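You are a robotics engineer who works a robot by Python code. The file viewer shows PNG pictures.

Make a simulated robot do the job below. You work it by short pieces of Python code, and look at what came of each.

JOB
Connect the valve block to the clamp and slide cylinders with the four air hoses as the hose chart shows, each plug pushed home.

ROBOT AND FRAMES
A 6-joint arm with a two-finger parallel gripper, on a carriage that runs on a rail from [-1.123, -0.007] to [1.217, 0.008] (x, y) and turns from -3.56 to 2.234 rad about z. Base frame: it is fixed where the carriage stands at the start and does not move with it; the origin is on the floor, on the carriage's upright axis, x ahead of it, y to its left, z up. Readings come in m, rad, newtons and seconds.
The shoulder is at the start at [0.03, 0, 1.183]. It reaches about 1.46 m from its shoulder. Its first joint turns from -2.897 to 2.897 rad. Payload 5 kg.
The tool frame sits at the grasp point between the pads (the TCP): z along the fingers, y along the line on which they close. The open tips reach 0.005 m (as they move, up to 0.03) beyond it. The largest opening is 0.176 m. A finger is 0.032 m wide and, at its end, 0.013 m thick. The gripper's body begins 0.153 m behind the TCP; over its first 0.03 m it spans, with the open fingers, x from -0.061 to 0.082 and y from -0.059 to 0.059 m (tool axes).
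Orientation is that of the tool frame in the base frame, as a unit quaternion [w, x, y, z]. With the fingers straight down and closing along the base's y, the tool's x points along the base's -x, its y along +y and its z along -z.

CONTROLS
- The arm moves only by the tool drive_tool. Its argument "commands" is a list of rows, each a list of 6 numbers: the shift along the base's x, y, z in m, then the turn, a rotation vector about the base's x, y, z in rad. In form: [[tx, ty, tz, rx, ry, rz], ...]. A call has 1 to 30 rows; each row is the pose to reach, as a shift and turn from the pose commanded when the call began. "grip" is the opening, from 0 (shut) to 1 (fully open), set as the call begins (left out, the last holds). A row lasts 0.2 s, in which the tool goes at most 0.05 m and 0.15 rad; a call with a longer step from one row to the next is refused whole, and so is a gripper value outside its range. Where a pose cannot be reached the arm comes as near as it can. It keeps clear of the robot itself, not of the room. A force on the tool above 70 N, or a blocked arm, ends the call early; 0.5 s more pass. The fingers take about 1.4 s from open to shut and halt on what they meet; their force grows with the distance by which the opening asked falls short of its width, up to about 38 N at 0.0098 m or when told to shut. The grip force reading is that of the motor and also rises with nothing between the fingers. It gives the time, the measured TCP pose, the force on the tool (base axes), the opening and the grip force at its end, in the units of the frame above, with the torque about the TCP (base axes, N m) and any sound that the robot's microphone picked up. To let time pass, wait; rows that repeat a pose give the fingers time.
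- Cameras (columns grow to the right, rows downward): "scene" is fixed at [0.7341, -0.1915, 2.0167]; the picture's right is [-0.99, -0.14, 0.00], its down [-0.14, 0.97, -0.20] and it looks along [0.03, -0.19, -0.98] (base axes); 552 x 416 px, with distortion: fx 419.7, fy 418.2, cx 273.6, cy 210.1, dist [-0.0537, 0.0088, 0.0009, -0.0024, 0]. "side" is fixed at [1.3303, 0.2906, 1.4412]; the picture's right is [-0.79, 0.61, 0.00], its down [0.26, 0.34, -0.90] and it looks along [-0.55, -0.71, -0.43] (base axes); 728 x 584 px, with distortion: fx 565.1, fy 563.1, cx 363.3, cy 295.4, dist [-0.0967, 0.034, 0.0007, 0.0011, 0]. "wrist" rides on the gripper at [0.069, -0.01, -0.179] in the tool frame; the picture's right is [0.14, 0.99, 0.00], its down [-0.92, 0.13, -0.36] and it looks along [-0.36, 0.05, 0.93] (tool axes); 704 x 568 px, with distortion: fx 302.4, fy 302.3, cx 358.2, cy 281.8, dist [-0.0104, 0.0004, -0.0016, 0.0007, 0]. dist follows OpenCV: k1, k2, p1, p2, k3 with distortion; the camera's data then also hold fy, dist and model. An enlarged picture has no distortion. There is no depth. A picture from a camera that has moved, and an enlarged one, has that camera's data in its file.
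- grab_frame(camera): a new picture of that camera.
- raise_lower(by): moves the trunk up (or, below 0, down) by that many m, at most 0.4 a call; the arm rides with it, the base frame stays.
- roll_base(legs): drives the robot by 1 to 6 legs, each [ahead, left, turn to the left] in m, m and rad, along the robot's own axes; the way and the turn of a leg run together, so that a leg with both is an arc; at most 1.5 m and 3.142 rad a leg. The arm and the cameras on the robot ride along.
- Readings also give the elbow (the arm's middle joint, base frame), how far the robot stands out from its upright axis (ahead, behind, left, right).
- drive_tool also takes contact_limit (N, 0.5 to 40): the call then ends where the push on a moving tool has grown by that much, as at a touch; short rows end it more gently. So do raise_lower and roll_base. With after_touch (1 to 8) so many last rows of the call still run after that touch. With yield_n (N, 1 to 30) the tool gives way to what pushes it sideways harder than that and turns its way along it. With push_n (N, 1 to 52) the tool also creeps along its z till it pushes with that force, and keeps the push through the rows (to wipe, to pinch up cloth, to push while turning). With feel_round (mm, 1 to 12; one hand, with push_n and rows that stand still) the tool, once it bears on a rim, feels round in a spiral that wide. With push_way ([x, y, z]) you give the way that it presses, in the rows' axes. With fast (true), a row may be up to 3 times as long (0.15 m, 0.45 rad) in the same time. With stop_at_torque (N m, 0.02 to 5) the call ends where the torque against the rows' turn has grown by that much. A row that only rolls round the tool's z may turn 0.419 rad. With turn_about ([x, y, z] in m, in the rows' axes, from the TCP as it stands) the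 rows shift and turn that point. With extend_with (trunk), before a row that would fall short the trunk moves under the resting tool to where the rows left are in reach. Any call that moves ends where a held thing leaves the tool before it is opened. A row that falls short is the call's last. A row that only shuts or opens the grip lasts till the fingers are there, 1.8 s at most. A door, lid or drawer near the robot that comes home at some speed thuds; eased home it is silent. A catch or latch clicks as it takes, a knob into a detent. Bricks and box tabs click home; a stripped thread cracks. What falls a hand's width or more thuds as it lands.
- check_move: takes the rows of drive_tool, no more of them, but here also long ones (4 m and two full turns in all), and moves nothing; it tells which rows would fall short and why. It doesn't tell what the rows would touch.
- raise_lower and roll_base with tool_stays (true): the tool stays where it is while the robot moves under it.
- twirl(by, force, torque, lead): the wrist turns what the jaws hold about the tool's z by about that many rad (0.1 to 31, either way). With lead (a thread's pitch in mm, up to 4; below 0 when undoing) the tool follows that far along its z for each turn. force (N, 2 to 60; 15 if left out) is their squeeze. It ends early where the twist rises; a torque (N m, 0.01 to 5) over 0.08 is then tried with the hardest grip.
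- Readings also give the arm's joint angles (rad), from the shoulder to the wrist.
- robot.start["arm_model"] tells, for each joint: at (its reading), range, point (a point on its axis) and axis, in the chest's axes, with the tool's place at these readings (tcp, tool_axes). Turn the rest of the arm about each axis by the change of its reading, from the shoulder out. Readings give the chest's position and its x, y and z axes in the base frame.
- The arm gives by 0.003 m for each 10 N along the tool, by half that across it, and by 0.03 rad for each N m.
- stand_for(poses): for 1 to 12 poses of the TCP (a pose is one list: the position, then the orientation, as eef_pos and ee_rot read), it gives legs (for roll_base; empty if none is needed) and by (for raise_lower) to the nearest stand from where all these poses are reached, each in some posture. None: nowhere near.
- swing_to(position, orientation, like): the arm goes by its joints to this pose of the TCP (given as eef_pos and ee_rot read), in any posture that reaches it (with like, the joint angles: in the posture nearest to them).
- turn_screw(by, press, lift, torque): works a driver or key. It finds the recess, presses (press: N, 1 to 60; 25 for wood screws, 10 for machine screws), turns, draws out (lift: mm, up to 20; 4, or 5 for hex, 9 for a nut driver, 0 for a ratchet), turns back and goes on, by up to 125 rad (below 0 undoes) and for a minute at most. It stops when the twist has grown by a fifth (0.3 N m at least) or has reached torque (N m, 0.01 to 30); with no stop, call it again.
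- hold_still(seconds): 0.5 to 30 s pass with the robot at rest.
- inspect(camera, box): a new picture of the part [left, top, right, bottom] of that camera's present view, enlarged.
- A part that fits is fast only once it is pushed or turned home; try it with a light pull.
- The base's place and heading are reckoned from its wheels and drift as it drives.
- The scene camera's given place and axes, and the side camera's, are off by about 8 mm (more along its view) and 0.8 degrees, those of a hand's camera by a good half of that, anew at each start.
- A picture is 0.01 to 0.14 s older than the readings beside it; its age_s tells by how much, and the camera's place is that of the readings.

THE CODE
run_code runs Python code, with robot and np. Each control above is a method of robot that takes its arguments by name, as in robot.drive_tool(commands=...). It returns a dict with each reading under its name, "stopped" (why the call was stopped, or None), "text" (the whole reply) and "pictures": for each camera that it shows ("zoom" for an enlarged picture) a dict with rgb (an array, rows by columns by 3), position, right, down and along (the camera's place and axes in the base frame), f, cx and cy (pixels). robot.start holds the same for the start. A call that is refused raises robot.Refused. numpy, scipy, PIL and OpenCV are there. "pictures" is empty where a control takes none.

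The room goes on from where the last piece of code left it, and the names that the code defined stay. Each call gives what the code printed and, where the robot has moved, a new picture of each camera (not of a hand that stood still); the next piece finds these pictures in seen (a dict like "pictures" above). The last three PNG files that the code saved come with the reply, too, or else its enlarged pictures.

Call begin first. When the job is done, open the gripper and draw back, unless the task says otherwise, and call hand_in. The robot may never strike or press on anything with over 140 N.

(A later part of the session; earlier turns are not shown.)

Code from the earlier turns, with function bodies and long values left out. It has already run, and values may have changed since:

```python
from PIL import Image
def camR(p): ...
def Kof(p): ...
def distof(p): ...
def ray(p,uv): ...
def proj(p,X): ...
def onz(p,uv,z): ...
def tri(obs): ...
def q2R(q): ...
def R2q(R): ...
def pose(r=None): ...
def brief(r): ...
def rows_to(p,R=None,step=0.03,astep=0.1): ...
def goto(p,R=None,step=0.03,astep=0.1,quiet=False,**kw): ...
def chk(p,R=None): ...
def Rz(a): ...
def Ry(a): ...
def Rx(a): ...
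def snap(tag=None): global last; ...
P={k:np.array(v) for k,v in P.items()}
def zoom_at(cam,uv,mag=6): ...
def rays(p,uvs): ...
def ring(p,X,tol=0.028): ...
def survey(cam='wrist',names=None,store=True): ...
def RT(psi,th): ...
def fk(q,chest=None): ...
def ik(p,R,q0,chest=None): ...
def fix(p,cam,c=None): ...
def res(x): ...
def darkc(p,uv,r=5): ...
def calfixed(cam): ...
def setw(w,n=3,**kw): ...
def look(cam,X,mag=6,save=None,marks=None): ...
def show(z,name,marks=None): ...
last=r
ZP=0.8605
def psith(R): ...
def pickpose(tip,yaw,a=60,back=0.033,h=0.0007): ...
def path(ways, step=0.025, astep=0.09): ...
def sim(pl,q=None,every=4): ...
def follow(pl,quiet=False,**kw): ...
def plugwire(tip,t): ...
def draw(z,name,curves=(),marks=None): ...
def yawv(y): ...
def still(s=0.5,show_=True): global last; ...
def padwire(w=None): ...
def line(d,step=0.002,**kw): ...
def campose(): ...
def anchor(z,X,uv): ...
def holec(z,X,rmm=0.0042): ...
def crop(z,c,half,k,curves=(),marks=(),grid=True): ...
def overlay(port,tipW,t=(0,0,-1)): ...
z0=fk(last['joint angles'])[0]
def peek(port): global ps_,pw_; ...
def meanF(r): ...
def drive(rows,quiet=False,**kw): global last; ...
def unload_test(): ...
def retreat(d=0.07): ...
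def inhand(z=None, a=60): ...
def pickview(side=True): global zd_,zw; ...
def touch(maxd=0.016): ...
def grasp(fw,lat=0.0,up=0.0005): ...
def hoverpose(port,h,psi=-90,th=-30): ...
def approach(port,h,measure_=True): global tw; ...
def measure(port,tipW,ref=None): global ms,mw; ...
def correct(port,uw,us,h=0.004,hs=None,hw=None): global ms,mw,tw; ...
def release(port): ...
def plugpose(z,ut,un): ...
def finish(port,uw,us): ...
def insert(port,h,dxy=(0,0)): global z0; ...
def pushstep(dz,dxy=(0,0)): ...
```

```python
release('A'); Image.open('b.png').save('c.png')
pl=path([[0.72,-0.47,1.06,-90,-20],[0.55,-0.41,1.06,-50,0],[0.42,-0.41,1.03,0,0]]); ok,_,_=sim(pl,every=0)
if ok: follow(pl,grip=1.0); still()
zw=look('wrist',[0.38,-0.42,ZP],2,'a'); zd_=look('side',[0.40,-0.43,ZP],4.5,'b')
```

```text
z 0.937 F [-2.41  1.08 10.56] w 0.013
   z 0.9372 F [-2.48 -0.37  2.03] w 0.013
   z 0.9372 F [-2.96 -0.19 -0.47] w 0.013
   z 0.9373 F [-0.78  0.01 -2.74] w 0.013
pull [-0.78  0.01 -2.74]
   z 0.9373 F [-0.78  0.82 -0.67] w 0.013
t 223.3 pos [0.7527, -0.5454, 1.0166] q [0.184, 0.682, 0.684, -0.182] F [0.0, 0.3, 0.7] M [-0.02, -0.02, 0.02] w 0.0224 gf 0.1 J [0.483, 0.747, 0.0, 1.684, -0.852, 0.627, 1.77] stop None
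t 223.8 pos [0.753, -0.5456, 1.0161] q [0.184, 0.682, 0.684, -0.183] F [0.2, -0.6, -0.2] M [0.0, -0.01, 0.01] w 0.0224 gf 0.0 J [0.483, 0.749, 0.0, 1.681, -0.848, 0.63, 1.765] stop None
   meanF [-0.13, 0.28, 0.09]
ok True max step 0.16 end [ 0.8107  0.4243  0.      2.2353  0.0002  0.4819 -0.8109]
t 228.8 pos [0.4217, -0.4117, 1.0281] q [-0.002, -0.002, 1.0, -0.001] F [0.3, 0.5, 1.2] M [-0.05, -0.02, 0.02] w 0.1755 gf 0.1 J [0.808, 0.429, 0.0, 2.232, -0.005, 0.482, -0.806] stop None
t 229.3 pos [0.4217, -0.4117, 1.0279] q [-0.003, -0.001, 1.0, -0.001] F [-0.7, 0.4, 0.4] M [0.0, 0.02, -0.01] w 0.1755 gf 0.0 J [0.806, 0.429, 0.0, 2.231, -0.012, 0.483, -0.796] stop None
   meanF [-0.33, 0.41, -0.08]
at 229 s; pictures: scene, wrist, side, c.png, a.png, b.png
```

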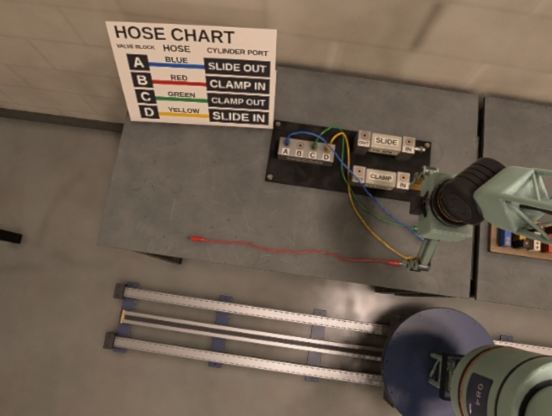

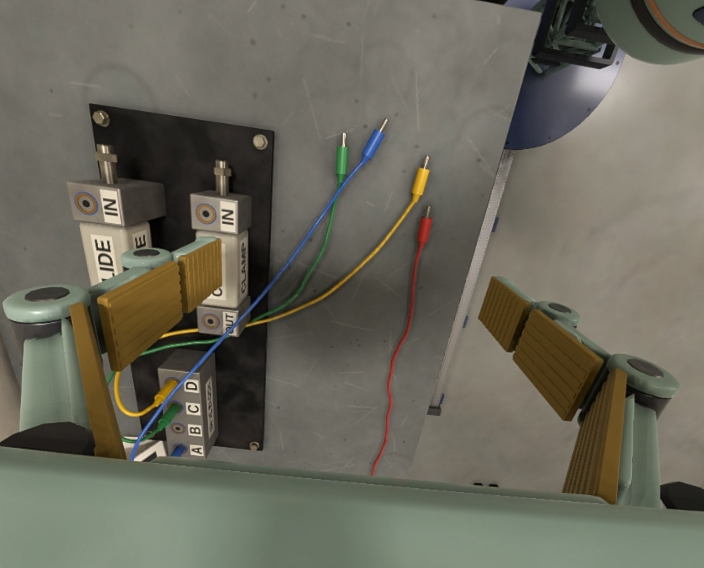

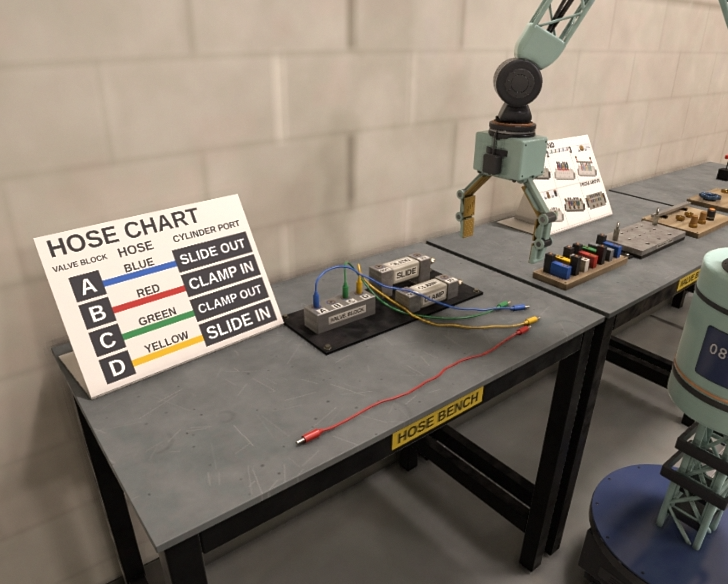

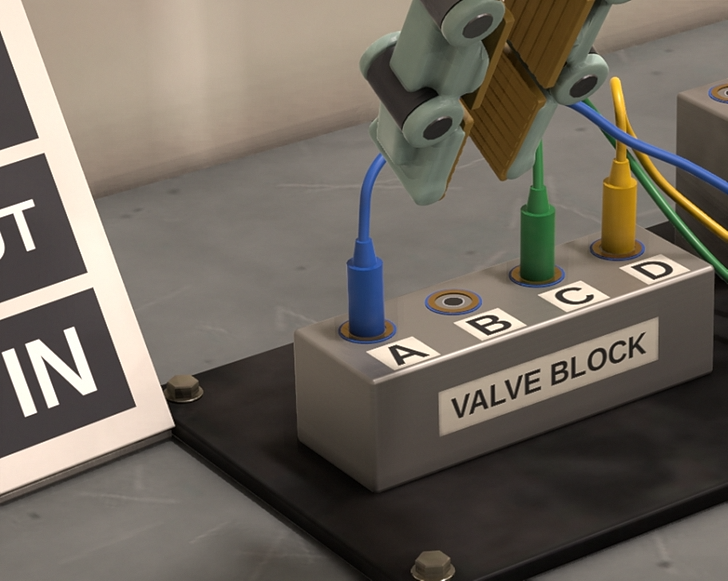

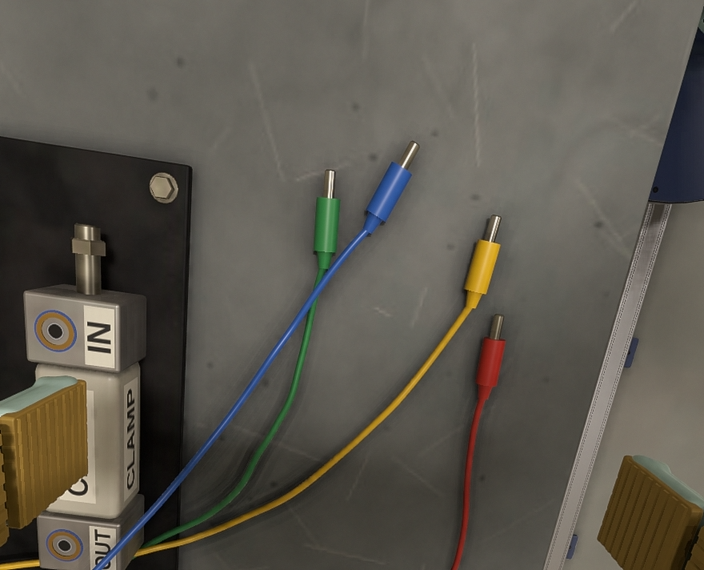

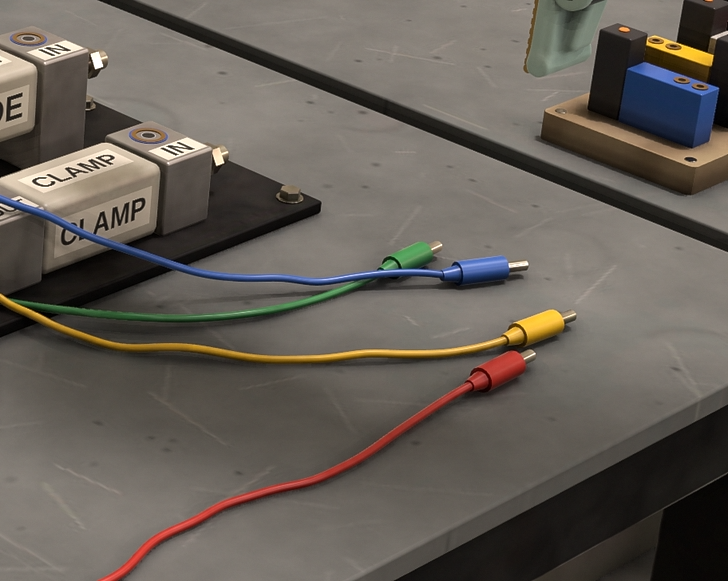

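```python
E={}
for k,a,b in [('g',(331,170),(322,270)),('b',(416,143),(368,232)),('y',(497,216),(471,306)),('r',(500,315),(484,402))]:
    E[k]=plugpose(zw,a,b)
bt,yb=E['b']; c=bt-0.016*yawv(yb)
g0=E['g'][0]
for s_ in (0,0.014,0.028,0.041):
    q=g0-s_*yawv(E['g'][1]); v=q-c; print(s_,'along',v@yawv(yb),'lat',v@yawv(yb+90))
follow(path([[c[0],c[1],0.905,yb-180,0]]),grip=0.021/0.176); still()
zw=look('wrist',c,4); draw(zw,'a',padwire()); zd_=look('side',c,6,'b')
```

```text
tip [ 0.3234 -0.4389  0.8605] len 0.050513232092017156 yaw -178.57782260390152
tip [ 0.3047 -0.3967  0.8605] len 0.04967913810628459 yaw 158.2585455121154
tip [ 0.333  -0.3472  0.8605] len 0.0485999051781816 yaw 175.16162975971966
tip [ 0.384  -0.3337  0.8605] len 0.05165504357645601 yaw -177.78372441391843
0 along -0.01705390498467411 lat 0.03220108934252963
0.014 along -0.029925297869979228 lat 0.026694071529582468
0.028 along -0.04279669075528429 lat 0.02118705371663532
0.041 along -0.05474869843449623 lat 0.01607339431889871
t 231.1 pos [0.3184, -0.3994, 0.9062] q [0.003, 0.192, 0.981, 0.002] F [-0.5, 0.9, 0.4] M [-0.13, -0.01, 0.0] w 0.0209 gf 0.0 J [0.951, 0.586, 0.0, 2.445, 0.063, 0.108, -0.627] stop None
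t 231.6 pos [0.3184, -0.3998, 0.9063] q [0.002, 0.191, 0.982, 0.002] F [-0.6, -0.3, 0.3] M [-0.02, 0.01, 0.01] w 0.0209 gf 0.0 J [0.948, 0.586, 0.0, 2.443, 0.035, 0.11, -0.599] stop None
   meanF [0.1, 0.02, -0.28]
at 232 s; pictures: scene, wrist, side, a.png, b.png
```

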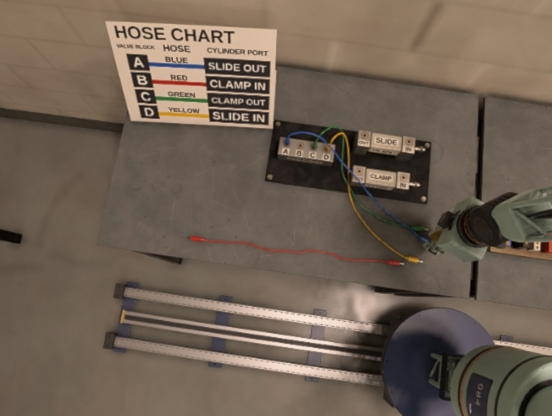

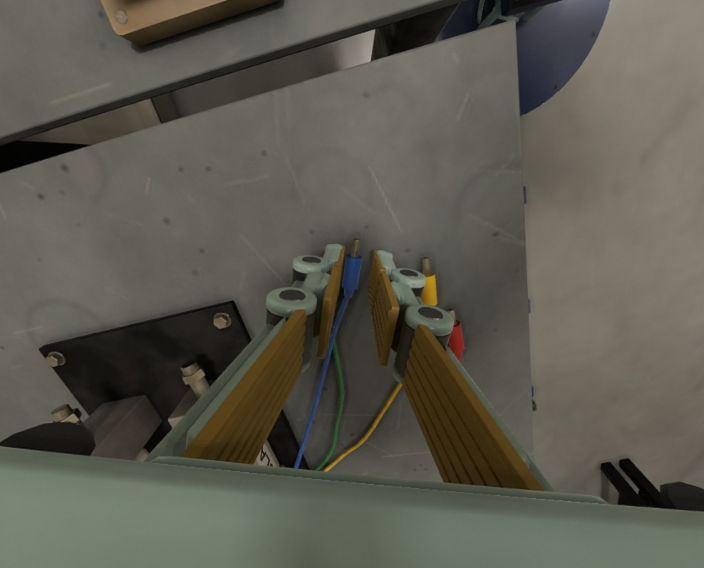

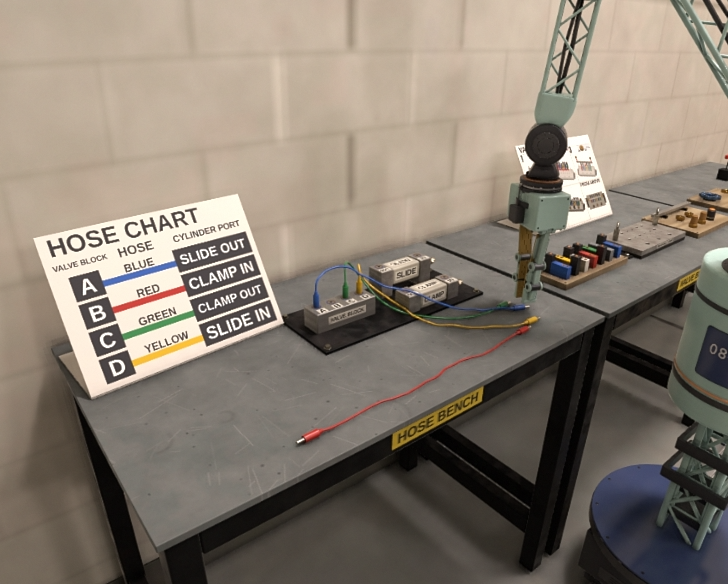

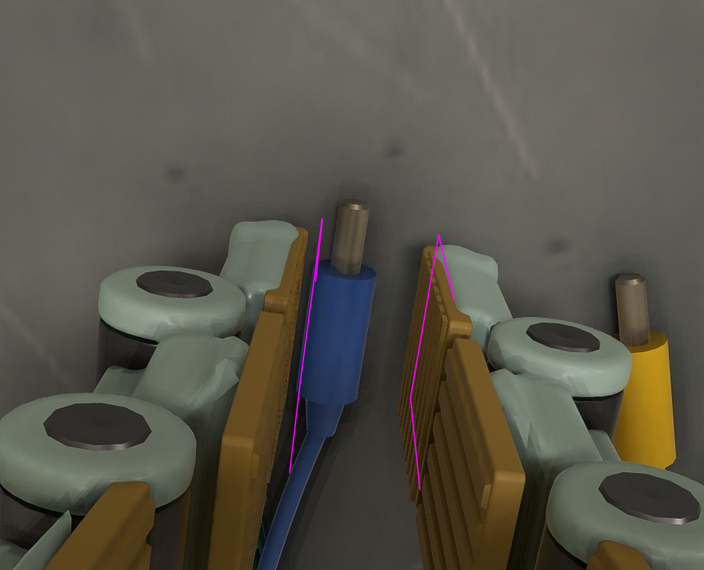

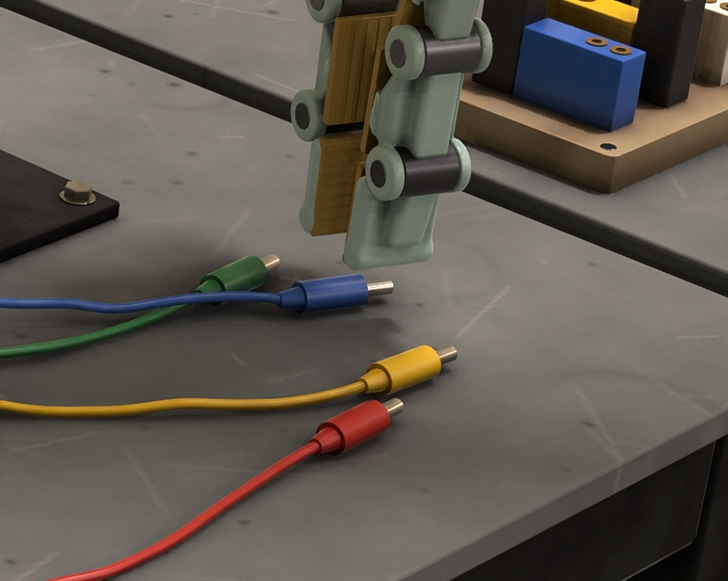

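```python
p0,R0=pose(); d=-0.002*R0[:,1]-0.004*yawv(yb)
drive([np.r_[d,0,0,0]]*2,quiet=True)
line([0,0,-0.0235],0.003,contact_limit=3)
drive([[0]*6]*2,grip=0.0)
if 0.011<last['width']<0.0145:
    p0,_=pose()
    follow(path([[p0[0],p0[1],0.895,yb-180,0],[0.356,-0.391,0.895,0,0]],step=0.008,astep=0.05))
    line([0,0,-0.016],0.002,contact_limit=3)
    setw(0.024,2)
    line([0.02,0,0.08],0.01) if False else line([0,0,0.03],0.01)
    line([0.03,0,0.07],0.012); setw(0.07,2); still()
zw=look('wrist',[0.37,-0.39,ZP],2.5,'a'); zd_=look('side',[0.40,-0.41,ZP],5,'b')
```

```text
t 234.1 pos [0.3204, -0.4039, 0.884] q [0.001, 0.191, 0.982, 0.001] F [0.0, -0.2, 0.1] M [0.0, 0.02, 0.03] w 0.0209 gf 0.1 J [0.951, 0.634, 0.0, 2.44, 0.052, 0.066, -0.618] stop None
t 235.1 pos [0.3203, -0.4039, 0.8837] q [0.001, 0.191, 0.982, 0.001] F [0.8, -0.5, -0.1] M [0.01, 0.02, 0.01] w 0.0127 gf 37.4 J [0.951, 0.634, 0.0, 2.44, 0.051, 0.066, -0.618] stop None
t 237.6 pos [0.3565, -0.3916, 0.8946] q [0.001, 0.0, 1.0, -0.001] F [0.4, 0.7, 0.2] M [-0.04, -0.03, -0.03] w 0.0127 gf 37.3 J [0.876, 0.616, 0.0, 2.414, 0.014, 0.108, -0.89] stop None
t 239.7 pos [0.3569, -0.3924, 0.8833] q [0.001, 0.0, 1.0, -0.001] F [-1.0, -0.8, 0.9] M [-0.01, -0.02, 0.03] w 0.0127 gf 37.6 J [0.876, 0.639, 0.0, 2.416, 0.023, 0.084, -0.897] stop stopped in row 8: the force on the tool changed by as much as was asked; the commanded pose now lies on the row's line, as far along as the tool got
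  >> ["stopped in row 8: the force on the tool changed by as much as was asked; the commanded pose now lies on the row's line, as far along as the tool got"]
t 240.4 pos [0.3569, -0.3923, 0.8832] q [0.002, 0.0, 1.0, -0.001] F [-1.0, -0.2, -0.1] M [0.01, -0.01, -0.01] w 0.0235 gf 0.1 J [0.876, 0.639, 0.0, 2.416, 0.023, 0.082, -0.897] stop None
t 241.6 pos [0.3566, -0.3928, 0.9115] q [0.002, 0.0, 1.0, -0.002] F [0.0, 0.2, -0.8] M [0.06, -0.01, -0.01] w 0.0235 gf 0.1 J [0.876, 0.581, 0.0, 2.414, 0.014, 0.141, -0.888] stop None
t 243.3 pos [0.3861, -0.3899, 0.9837] q [0.001, 0.0, 1.0, -0.002] F [0.0, -0.4, 0.6] M [0.0, -0.02, 0.06] w 0.0235 gf 0.1 J [0.831, 0.466, 0.0, 2.346, -0.002, 0.326, -0.827] stop None
t 244.4 pos [0.3863, -0.39, 0.9839] q [0.001, 0.0, 1.0, -0.002] F [-0.8, -0.4, -0.9] M [0.0, 0.03, -0.03] w 0.0698 gf 0.1 J [0.831, 0.464, 0.0, 2.344, 0.0, 0.326, -0.829] stop None
t 244.9 pos [0.3863, -0.39, 0.9839] q [0.001, 0.0, 1.0, -0.002] F [-0.3, -0.4, -0.5] M [-0.02, 0.0, -0.02] w 0.0698 gf 0.1 J [0.831, 0.464, 0.0, 2.344, 0.0, 0.326, -0.829] stop None
   meanF [0.19, -0.15, -0.18]
at 245 s; pictures: scene, wrist, side, a.png, b.png
```

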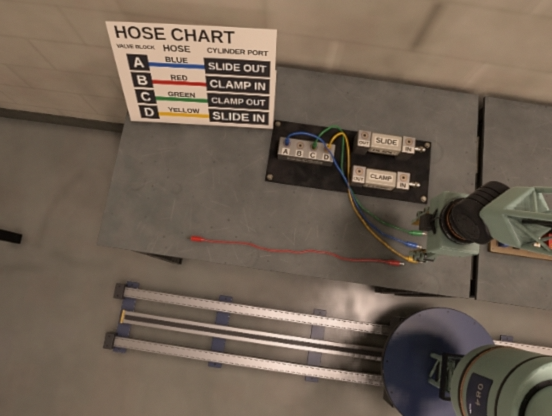

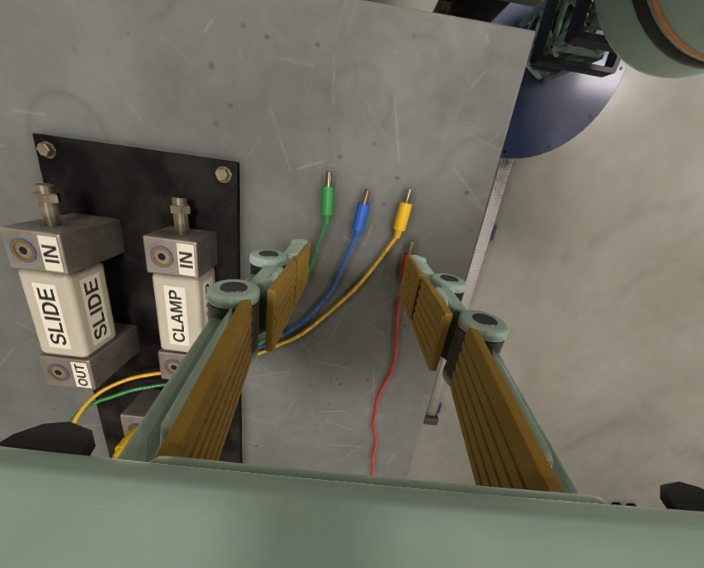

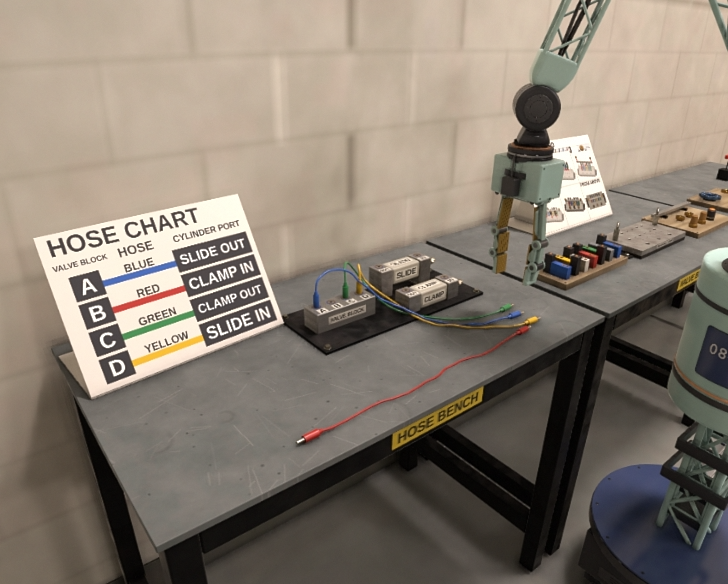

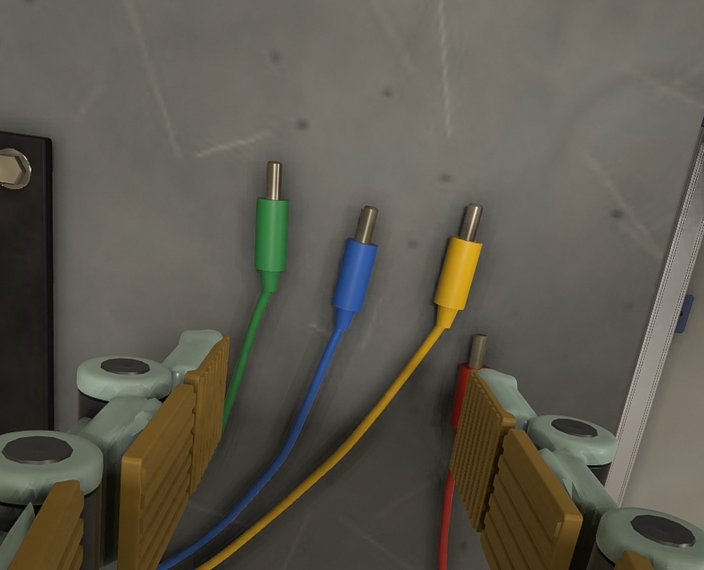

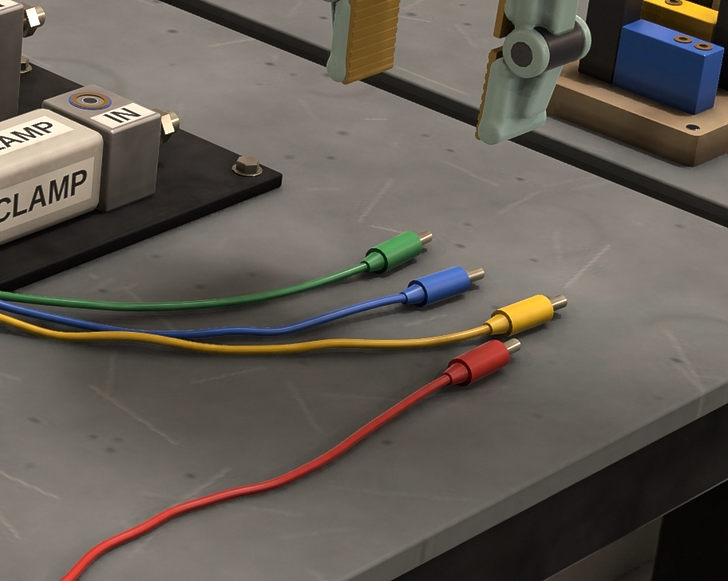

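```python
tip,yaw=plugpose(zw,(370,207),(341,329)); yaw=yaw%360
pp,Rp,psi=pickpose(tip,yaw); print(pp,psi)
pl=path([[*(pp+[0,0,0.08]),psi,60],[*(pp+[0,0,0.012]),psi,60]],astep=0.07); ok,mx,q=sim(pl,every=0)
for port in ['SO','SI','CO','CI']:
    ph=hoverpose(port,-0.014)
    pl2=path([[*(pp+[0,0,0.012]),psi,60],[0.42,-0.40,0.98,psi,55],[0.47,-0.44,1.06,-20,25],[0.52,-0.52,1.10,-55,0],[ph[0],ph[1]+0.02,1.10,-90,-30],[*ph,-90,-30]],astep=0.07); print(port); sim(pl2,every=0)
if ok and mx<0.6:
    follow(pl,grip=0.026/0.176); still(); pickview()
```

```text
tip [ 0.3392 -0.3876  0.8605] len 0.04971634239941908 yaw 174.72658564686333
[ 0.3857 -0.3919  0.8811] -5.273414353136673
ok True max step 0.14 end [ 0.5774  1.013   0.      1.8045 -0.4279  1.3387 -0.1534]
SO
ok True max step 0.18 end [ 0.7457  0.7024  0.      1.9876 -1.3752  0.3838  2.1136]
SI
ok True max step 0.22 end [ 0.8817  0.6375  0.      2.1798 -1.8461  0.3367  2.4813]
CO
ok True max step 0.2 end [ 0.6348  0.6936  0.      2.1339 -1.6064  0.4146  2.4758]
CI
ok True max step 0.25 end [ 0.7697  0.6393  0.      2.3403 -2.0867  0.4255  2.857 ]
t 249.2 pos [0.3889, -0.3938, 0.8926] q [-0.501, 0.04, 0.864, 0.026] F [-0.8, -0.2, -0.3] M [0.01, 0.02, -0.01] w 0.0262 gf 0.0 J [0.578, 1.019, 0.0, 1.794, -0.424, 1.349, -0.159] stop None
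t 249.7 pos [0.3888, -0.3939, 0.8928] q [-0.498, 0.04, 0.866, 0.026] F [-0.7, -0.1, -0.2] M [0.04, -0.01, 0.0] w 0.0262 gf 0.0 J [0.578, 1.014, 0.0, 1.798, -0.424, 1.34, -0.161] stop None
   meanF [-0.15, -0.01, -0.18]
at 250 s; pictures: scene, wrist, side, a.png, b.png
```

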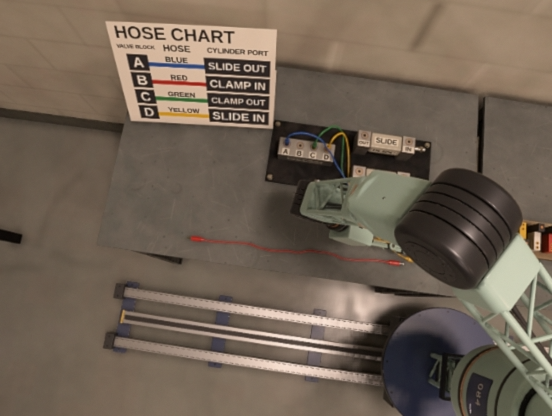

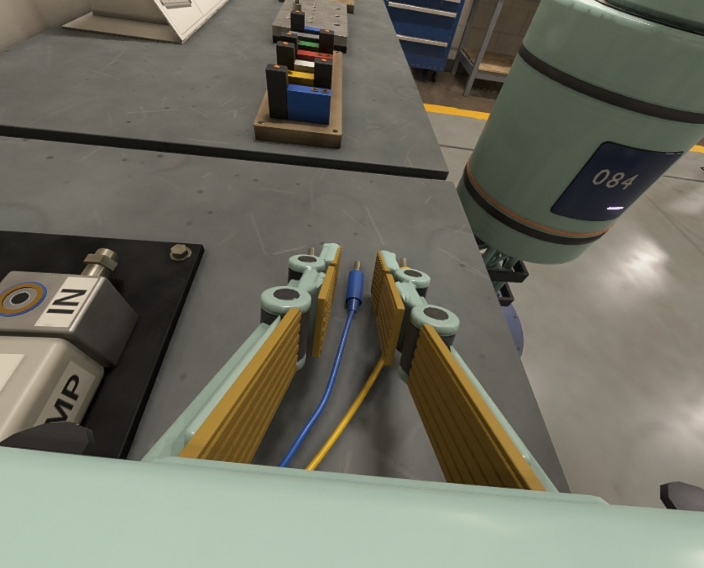

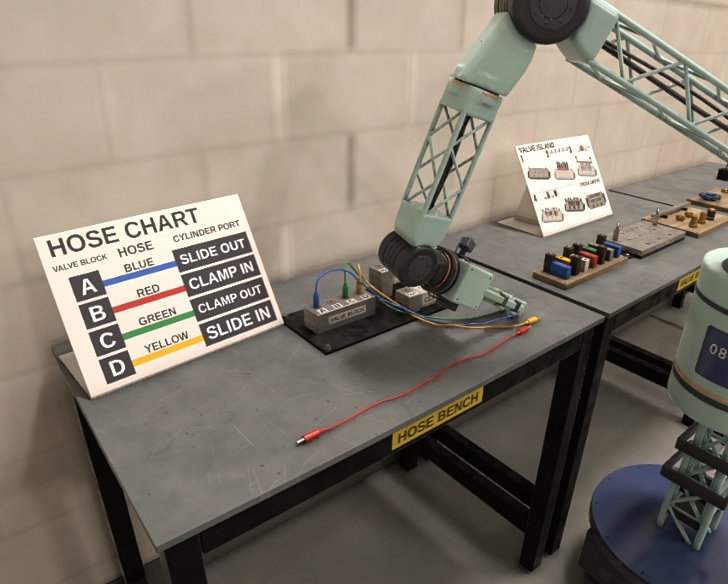

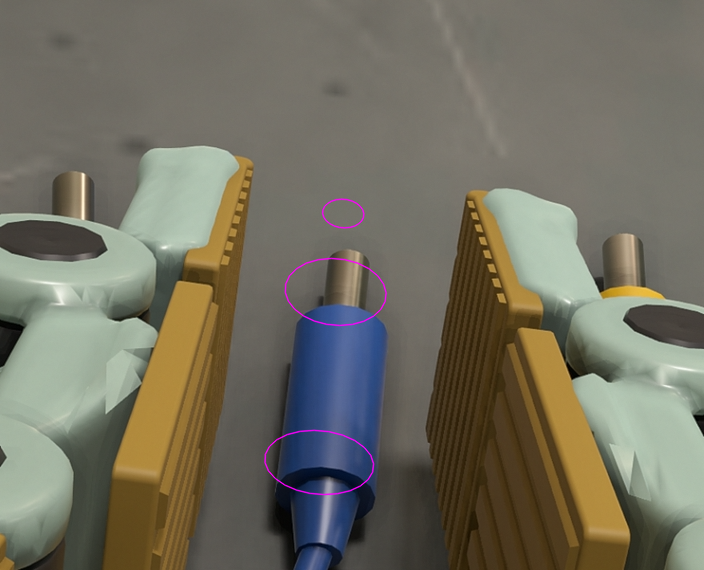

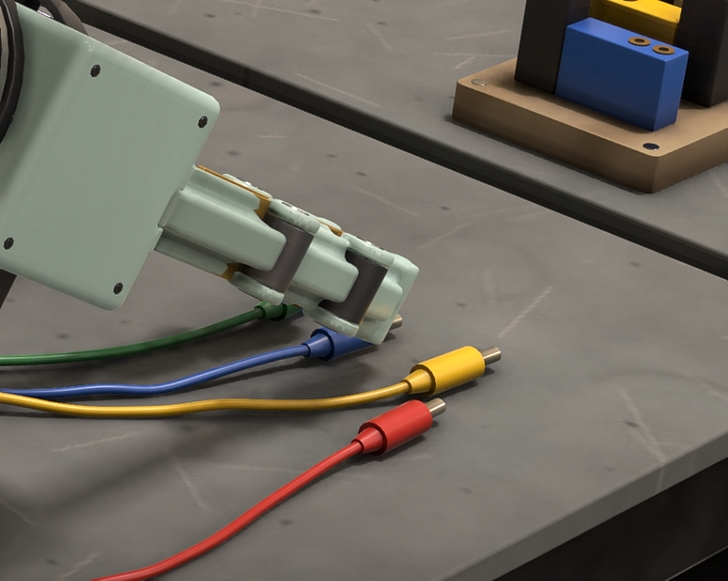

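```python
p0,R0=pose(); drive([np.r_[0.001*R0[:,1],0,0,0]]*2,quiet=True)
touch(0.02); pickview()
```

```text
>> ["stopped in row 16: the force on the tool changed by as much as was asked; the commanded pose now lies on the row's line, as far along as the tool got"]
touch True [0.3873, -0.3927, 0.8781] [0.78 0.13 0.33]
at 254 s; pictures: scene, wrist, side, a.png, b.png
```

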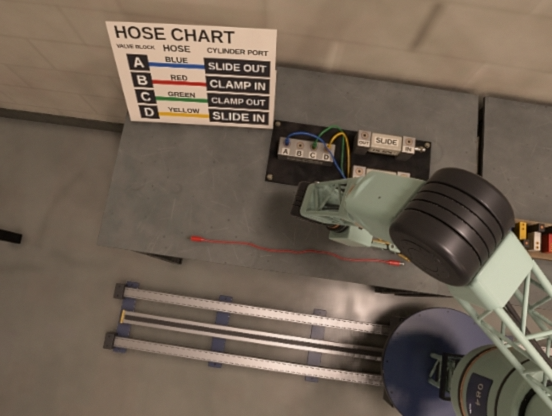

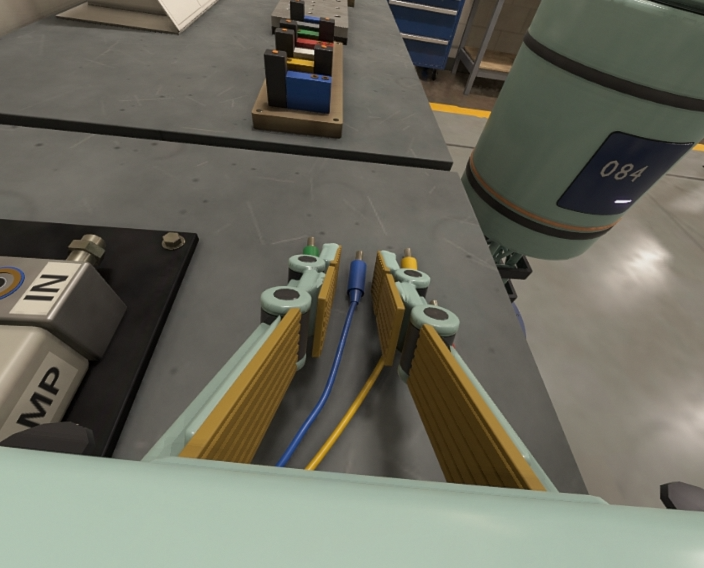

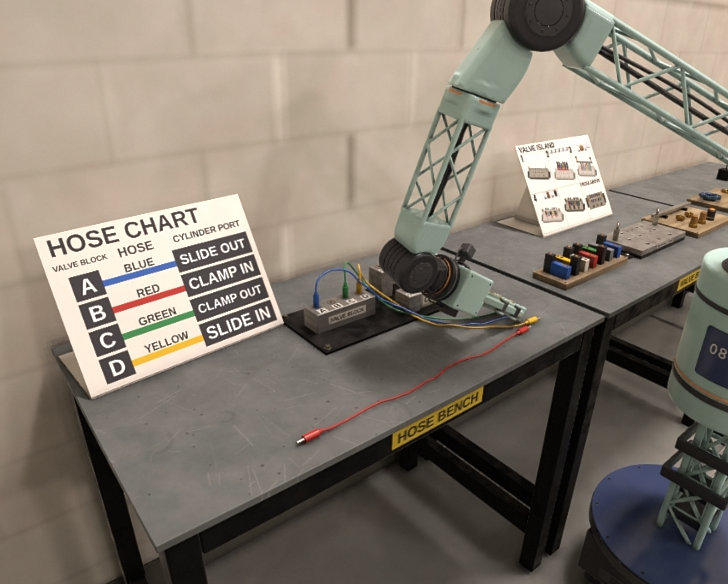

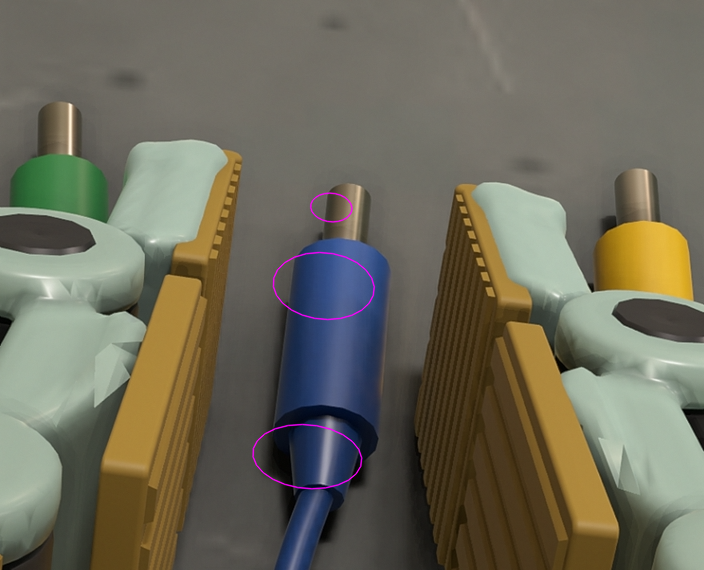

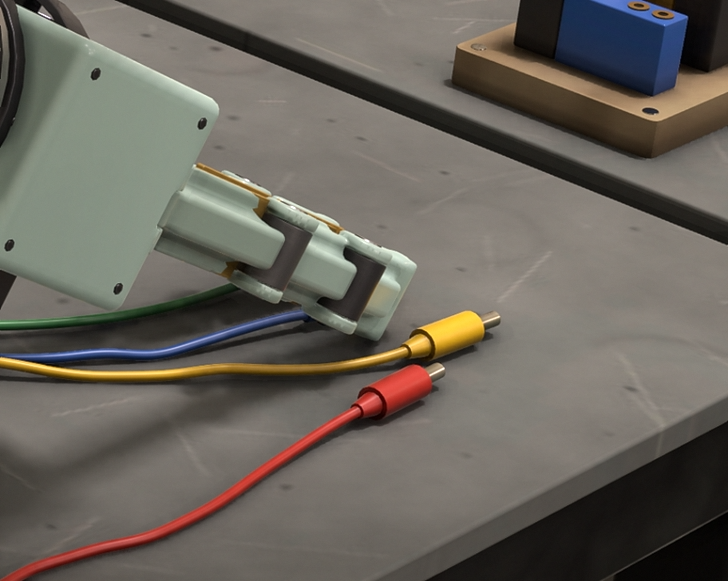

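```python
if grasp(0.0003,0.002):
    pickview(False); Image.open('a.png').save('c.png')
    ph=hoverpose('SO',0.04)
    pl=path([[0.42,-0.40,0.98,psi,55],[0.47,-0.44,1.06,-20,25],[0.50,-0.52,1.10,-55,0],[ph[0]-0.02,ph[1]+0.02,1.10,-90,-30]],astep=0.07); ok,_,_=sim(pl,every=0)
    if ok: follow(pl); still()
    zd_=look('side',[0.62,-0.62,0.99],3.0,'b')
```

```text
t 255.9 pos [0.3871, -0.3902, 0.8777] q [-0.498, 0.039, 0.866, 0.025] F [1.1, -0.2, -0.7] M [0.02, -0.02, -0.03] w 0.0128 gf 37.5 J [0.578, 1.033, 0.0, 1.799, -0.426, 1.323, -0.152] stop None
held True 0.0128
ok True max step 0.18 end [ 0.744   0.4983  0.      1.9902 -0.9603  0.4656  1.6615]
t 265.9 pos [0.524, -0.6214, 1.0985] q [0.181, 0.682, 0.684, -0.185] F [-0.1, -0.4, -0.9] M [-0.02, 0.03, -0.01] w 0.0128 gf 37.4 J [0.742, 0.501, 0.0, 1.988, -0.962, 0.473, 1.66] stop None
t 266.4 pos [0.5235, -0.6215, 1.0984] q [0.181, 0.682, 0.684, -0.185] F [-0.2, -0.6, -0.2] M [0.0, -0.04, 0.01] w 0.0128 gf 37.7 J [0.742, 0.501, 0.0, 1.99, -0.962, 0.471, 1.66] stop None
   meanF [-0.36, -0.41, -0.35]
at 266 s; pictures: scene, wrist, side, a.png, c.png, b.png
```

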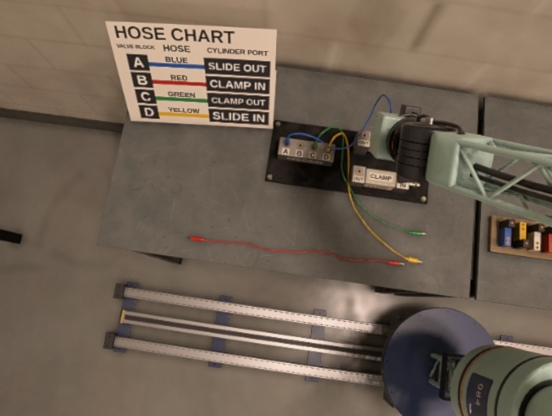

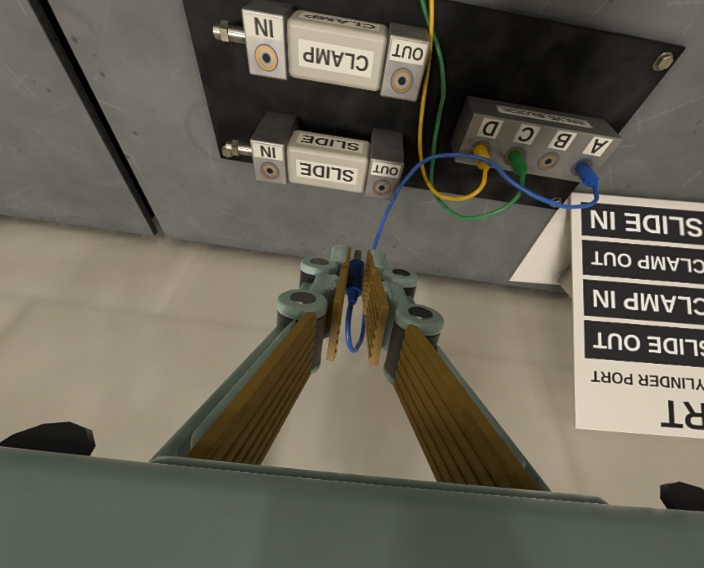

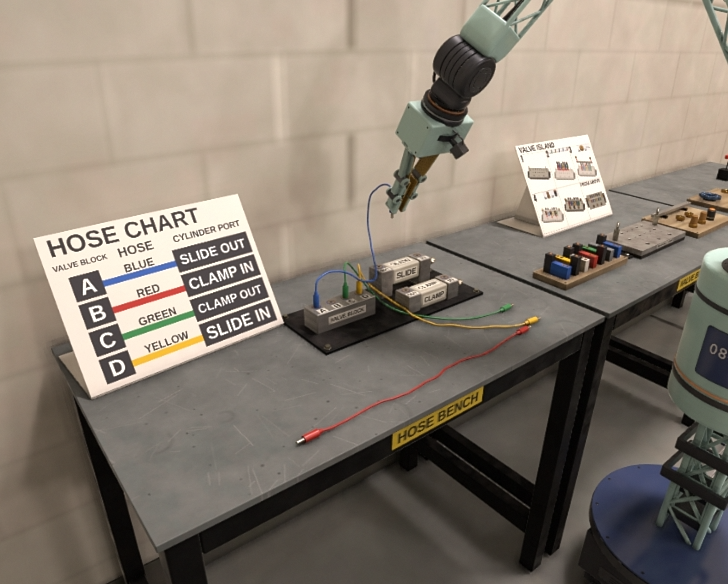

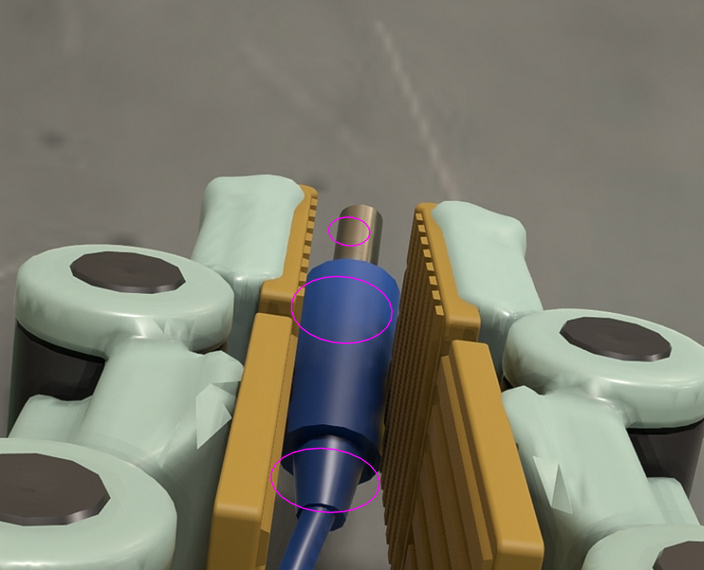

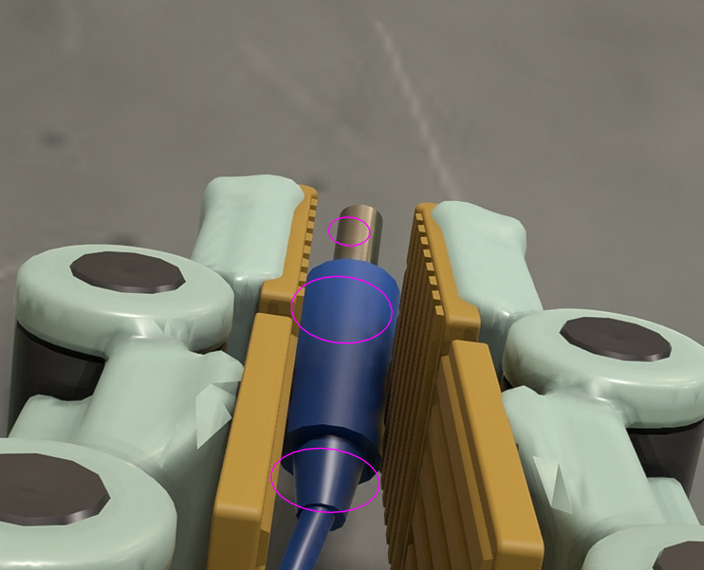

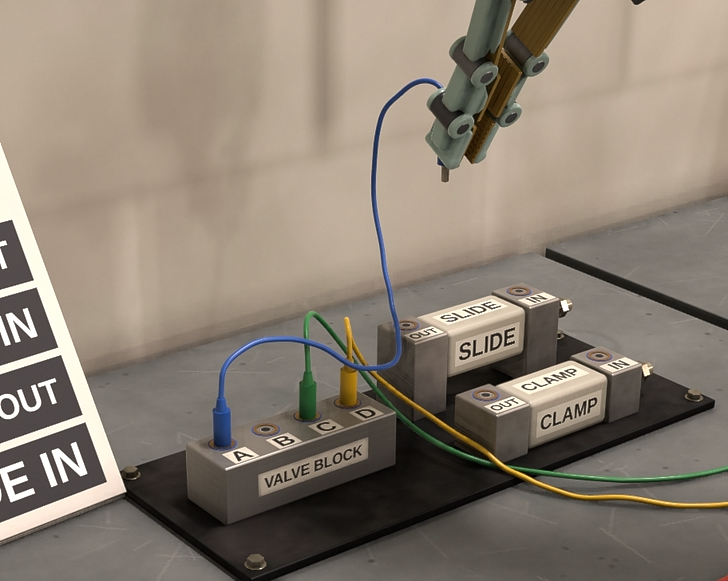

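```python
pl=path([[0.57,-0.63,1.17,-90,-30],[0.62,-0.66,1.215,-90,-30]],step=0.02); ok,_,_=sim(pl,every=0)
if ok: follow(pl); still()
zd_=look('side',[0.66,-0.64,1.06],2.6,'b')
```

```text
ok True max step 0.05 end [ 0.6969  0.5084  0.      1.6605 -0.6217  0.7185  1.2971]
t 268.6 pos [0.6174, -0.6586, 1.2164] q [0.18, 0.684, 0.684, -0.182] F [0.8, -0.2, -0.7] M [0.01, 0.04, -0.06] w 0.0128 gf 37.6 J [0.698, 0.504, 0.0, 1.662, -0.613, 0.723, 1.288] stop None
t 269.2 pos [0.6174, -0.6588, 1.2164] q [0.183, 0.683, 0.684, -0.181] F [0.3, -0.2, -1.2] M [0.0, 0.0, 0.01] w 0.0128 gf 37.2 J [0.698, 0.503, 0.0, 1.669, -0.62, 0.716, 1.295] stop None
   meanF [-0.45, 0.07, -0.18]
at 270 s; pictures: scene, wrist, side, b.png
```

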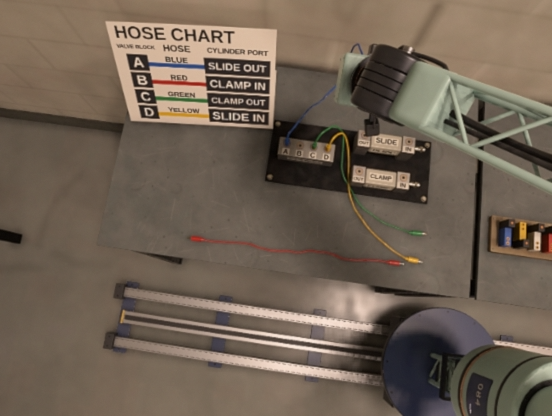

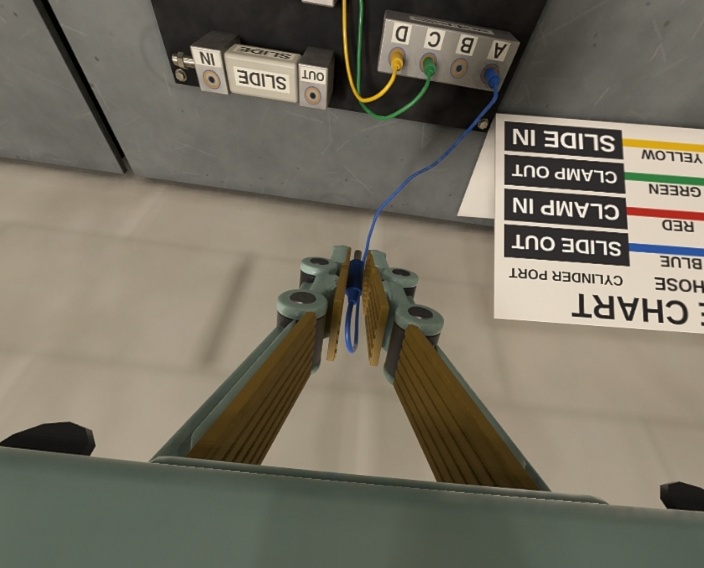

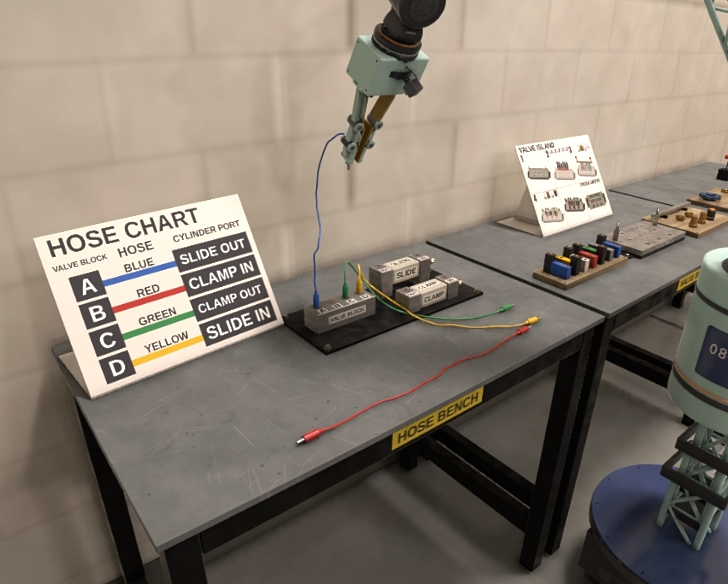

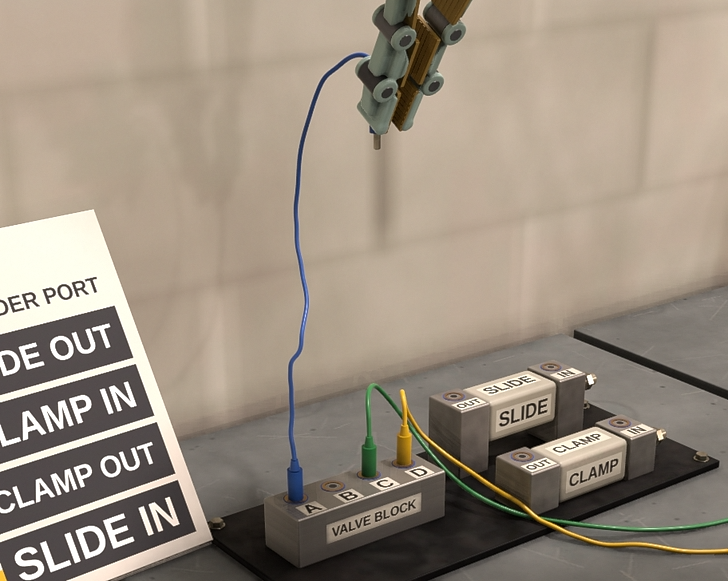

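```python
ph=hoverpose('SO',0.04)
pl=path([[0.60,-0.72,1.14,-90,-30],[0.57,-0.72,1.04,-90,-30],[*ph,-90,-30]],step=0.02); ok,_,_=sim(pl,every=0)
if ok: follow(pl); still()
zd_=look('side',[0.62,-0.66,0.96],3.2,'b'); zw=look('wrist',P['SO'],3,'a')
```

```text
ok True max step 0.07 end [ 0.7457  0.6314  0.      1.9713 -1.1752  0.4093  1.8969]
t 273.5 pos [0.5444, -0.6415, 1.0141] q [0.184, 0.683, 0.683, -0.184] F [0.2, 0.5, -0.1] M [0.06, 0.05, -0.01] w 0.0128 gf 37.4 J [0.745, 0.632, 0.0, 1.974, -1.192, 0.41, 1.913] stop None
t 274.1 pos [0.5443, -0.6419, 1.0139] q [0.184, 0.683, 0.683, -0.184] F [0.1, 0.3, 0.6] M [0.0, 0.01, 0.01] w 0.0128 gf 37.7 J [0.745, 0.632, 0.0, 1.972, -1.18, 0.41, 1.901] stop None
   meanF [0.16, -0.29, -0.23]
at 274 s; pictures: scene, wrist, side, b.png, a.png
```

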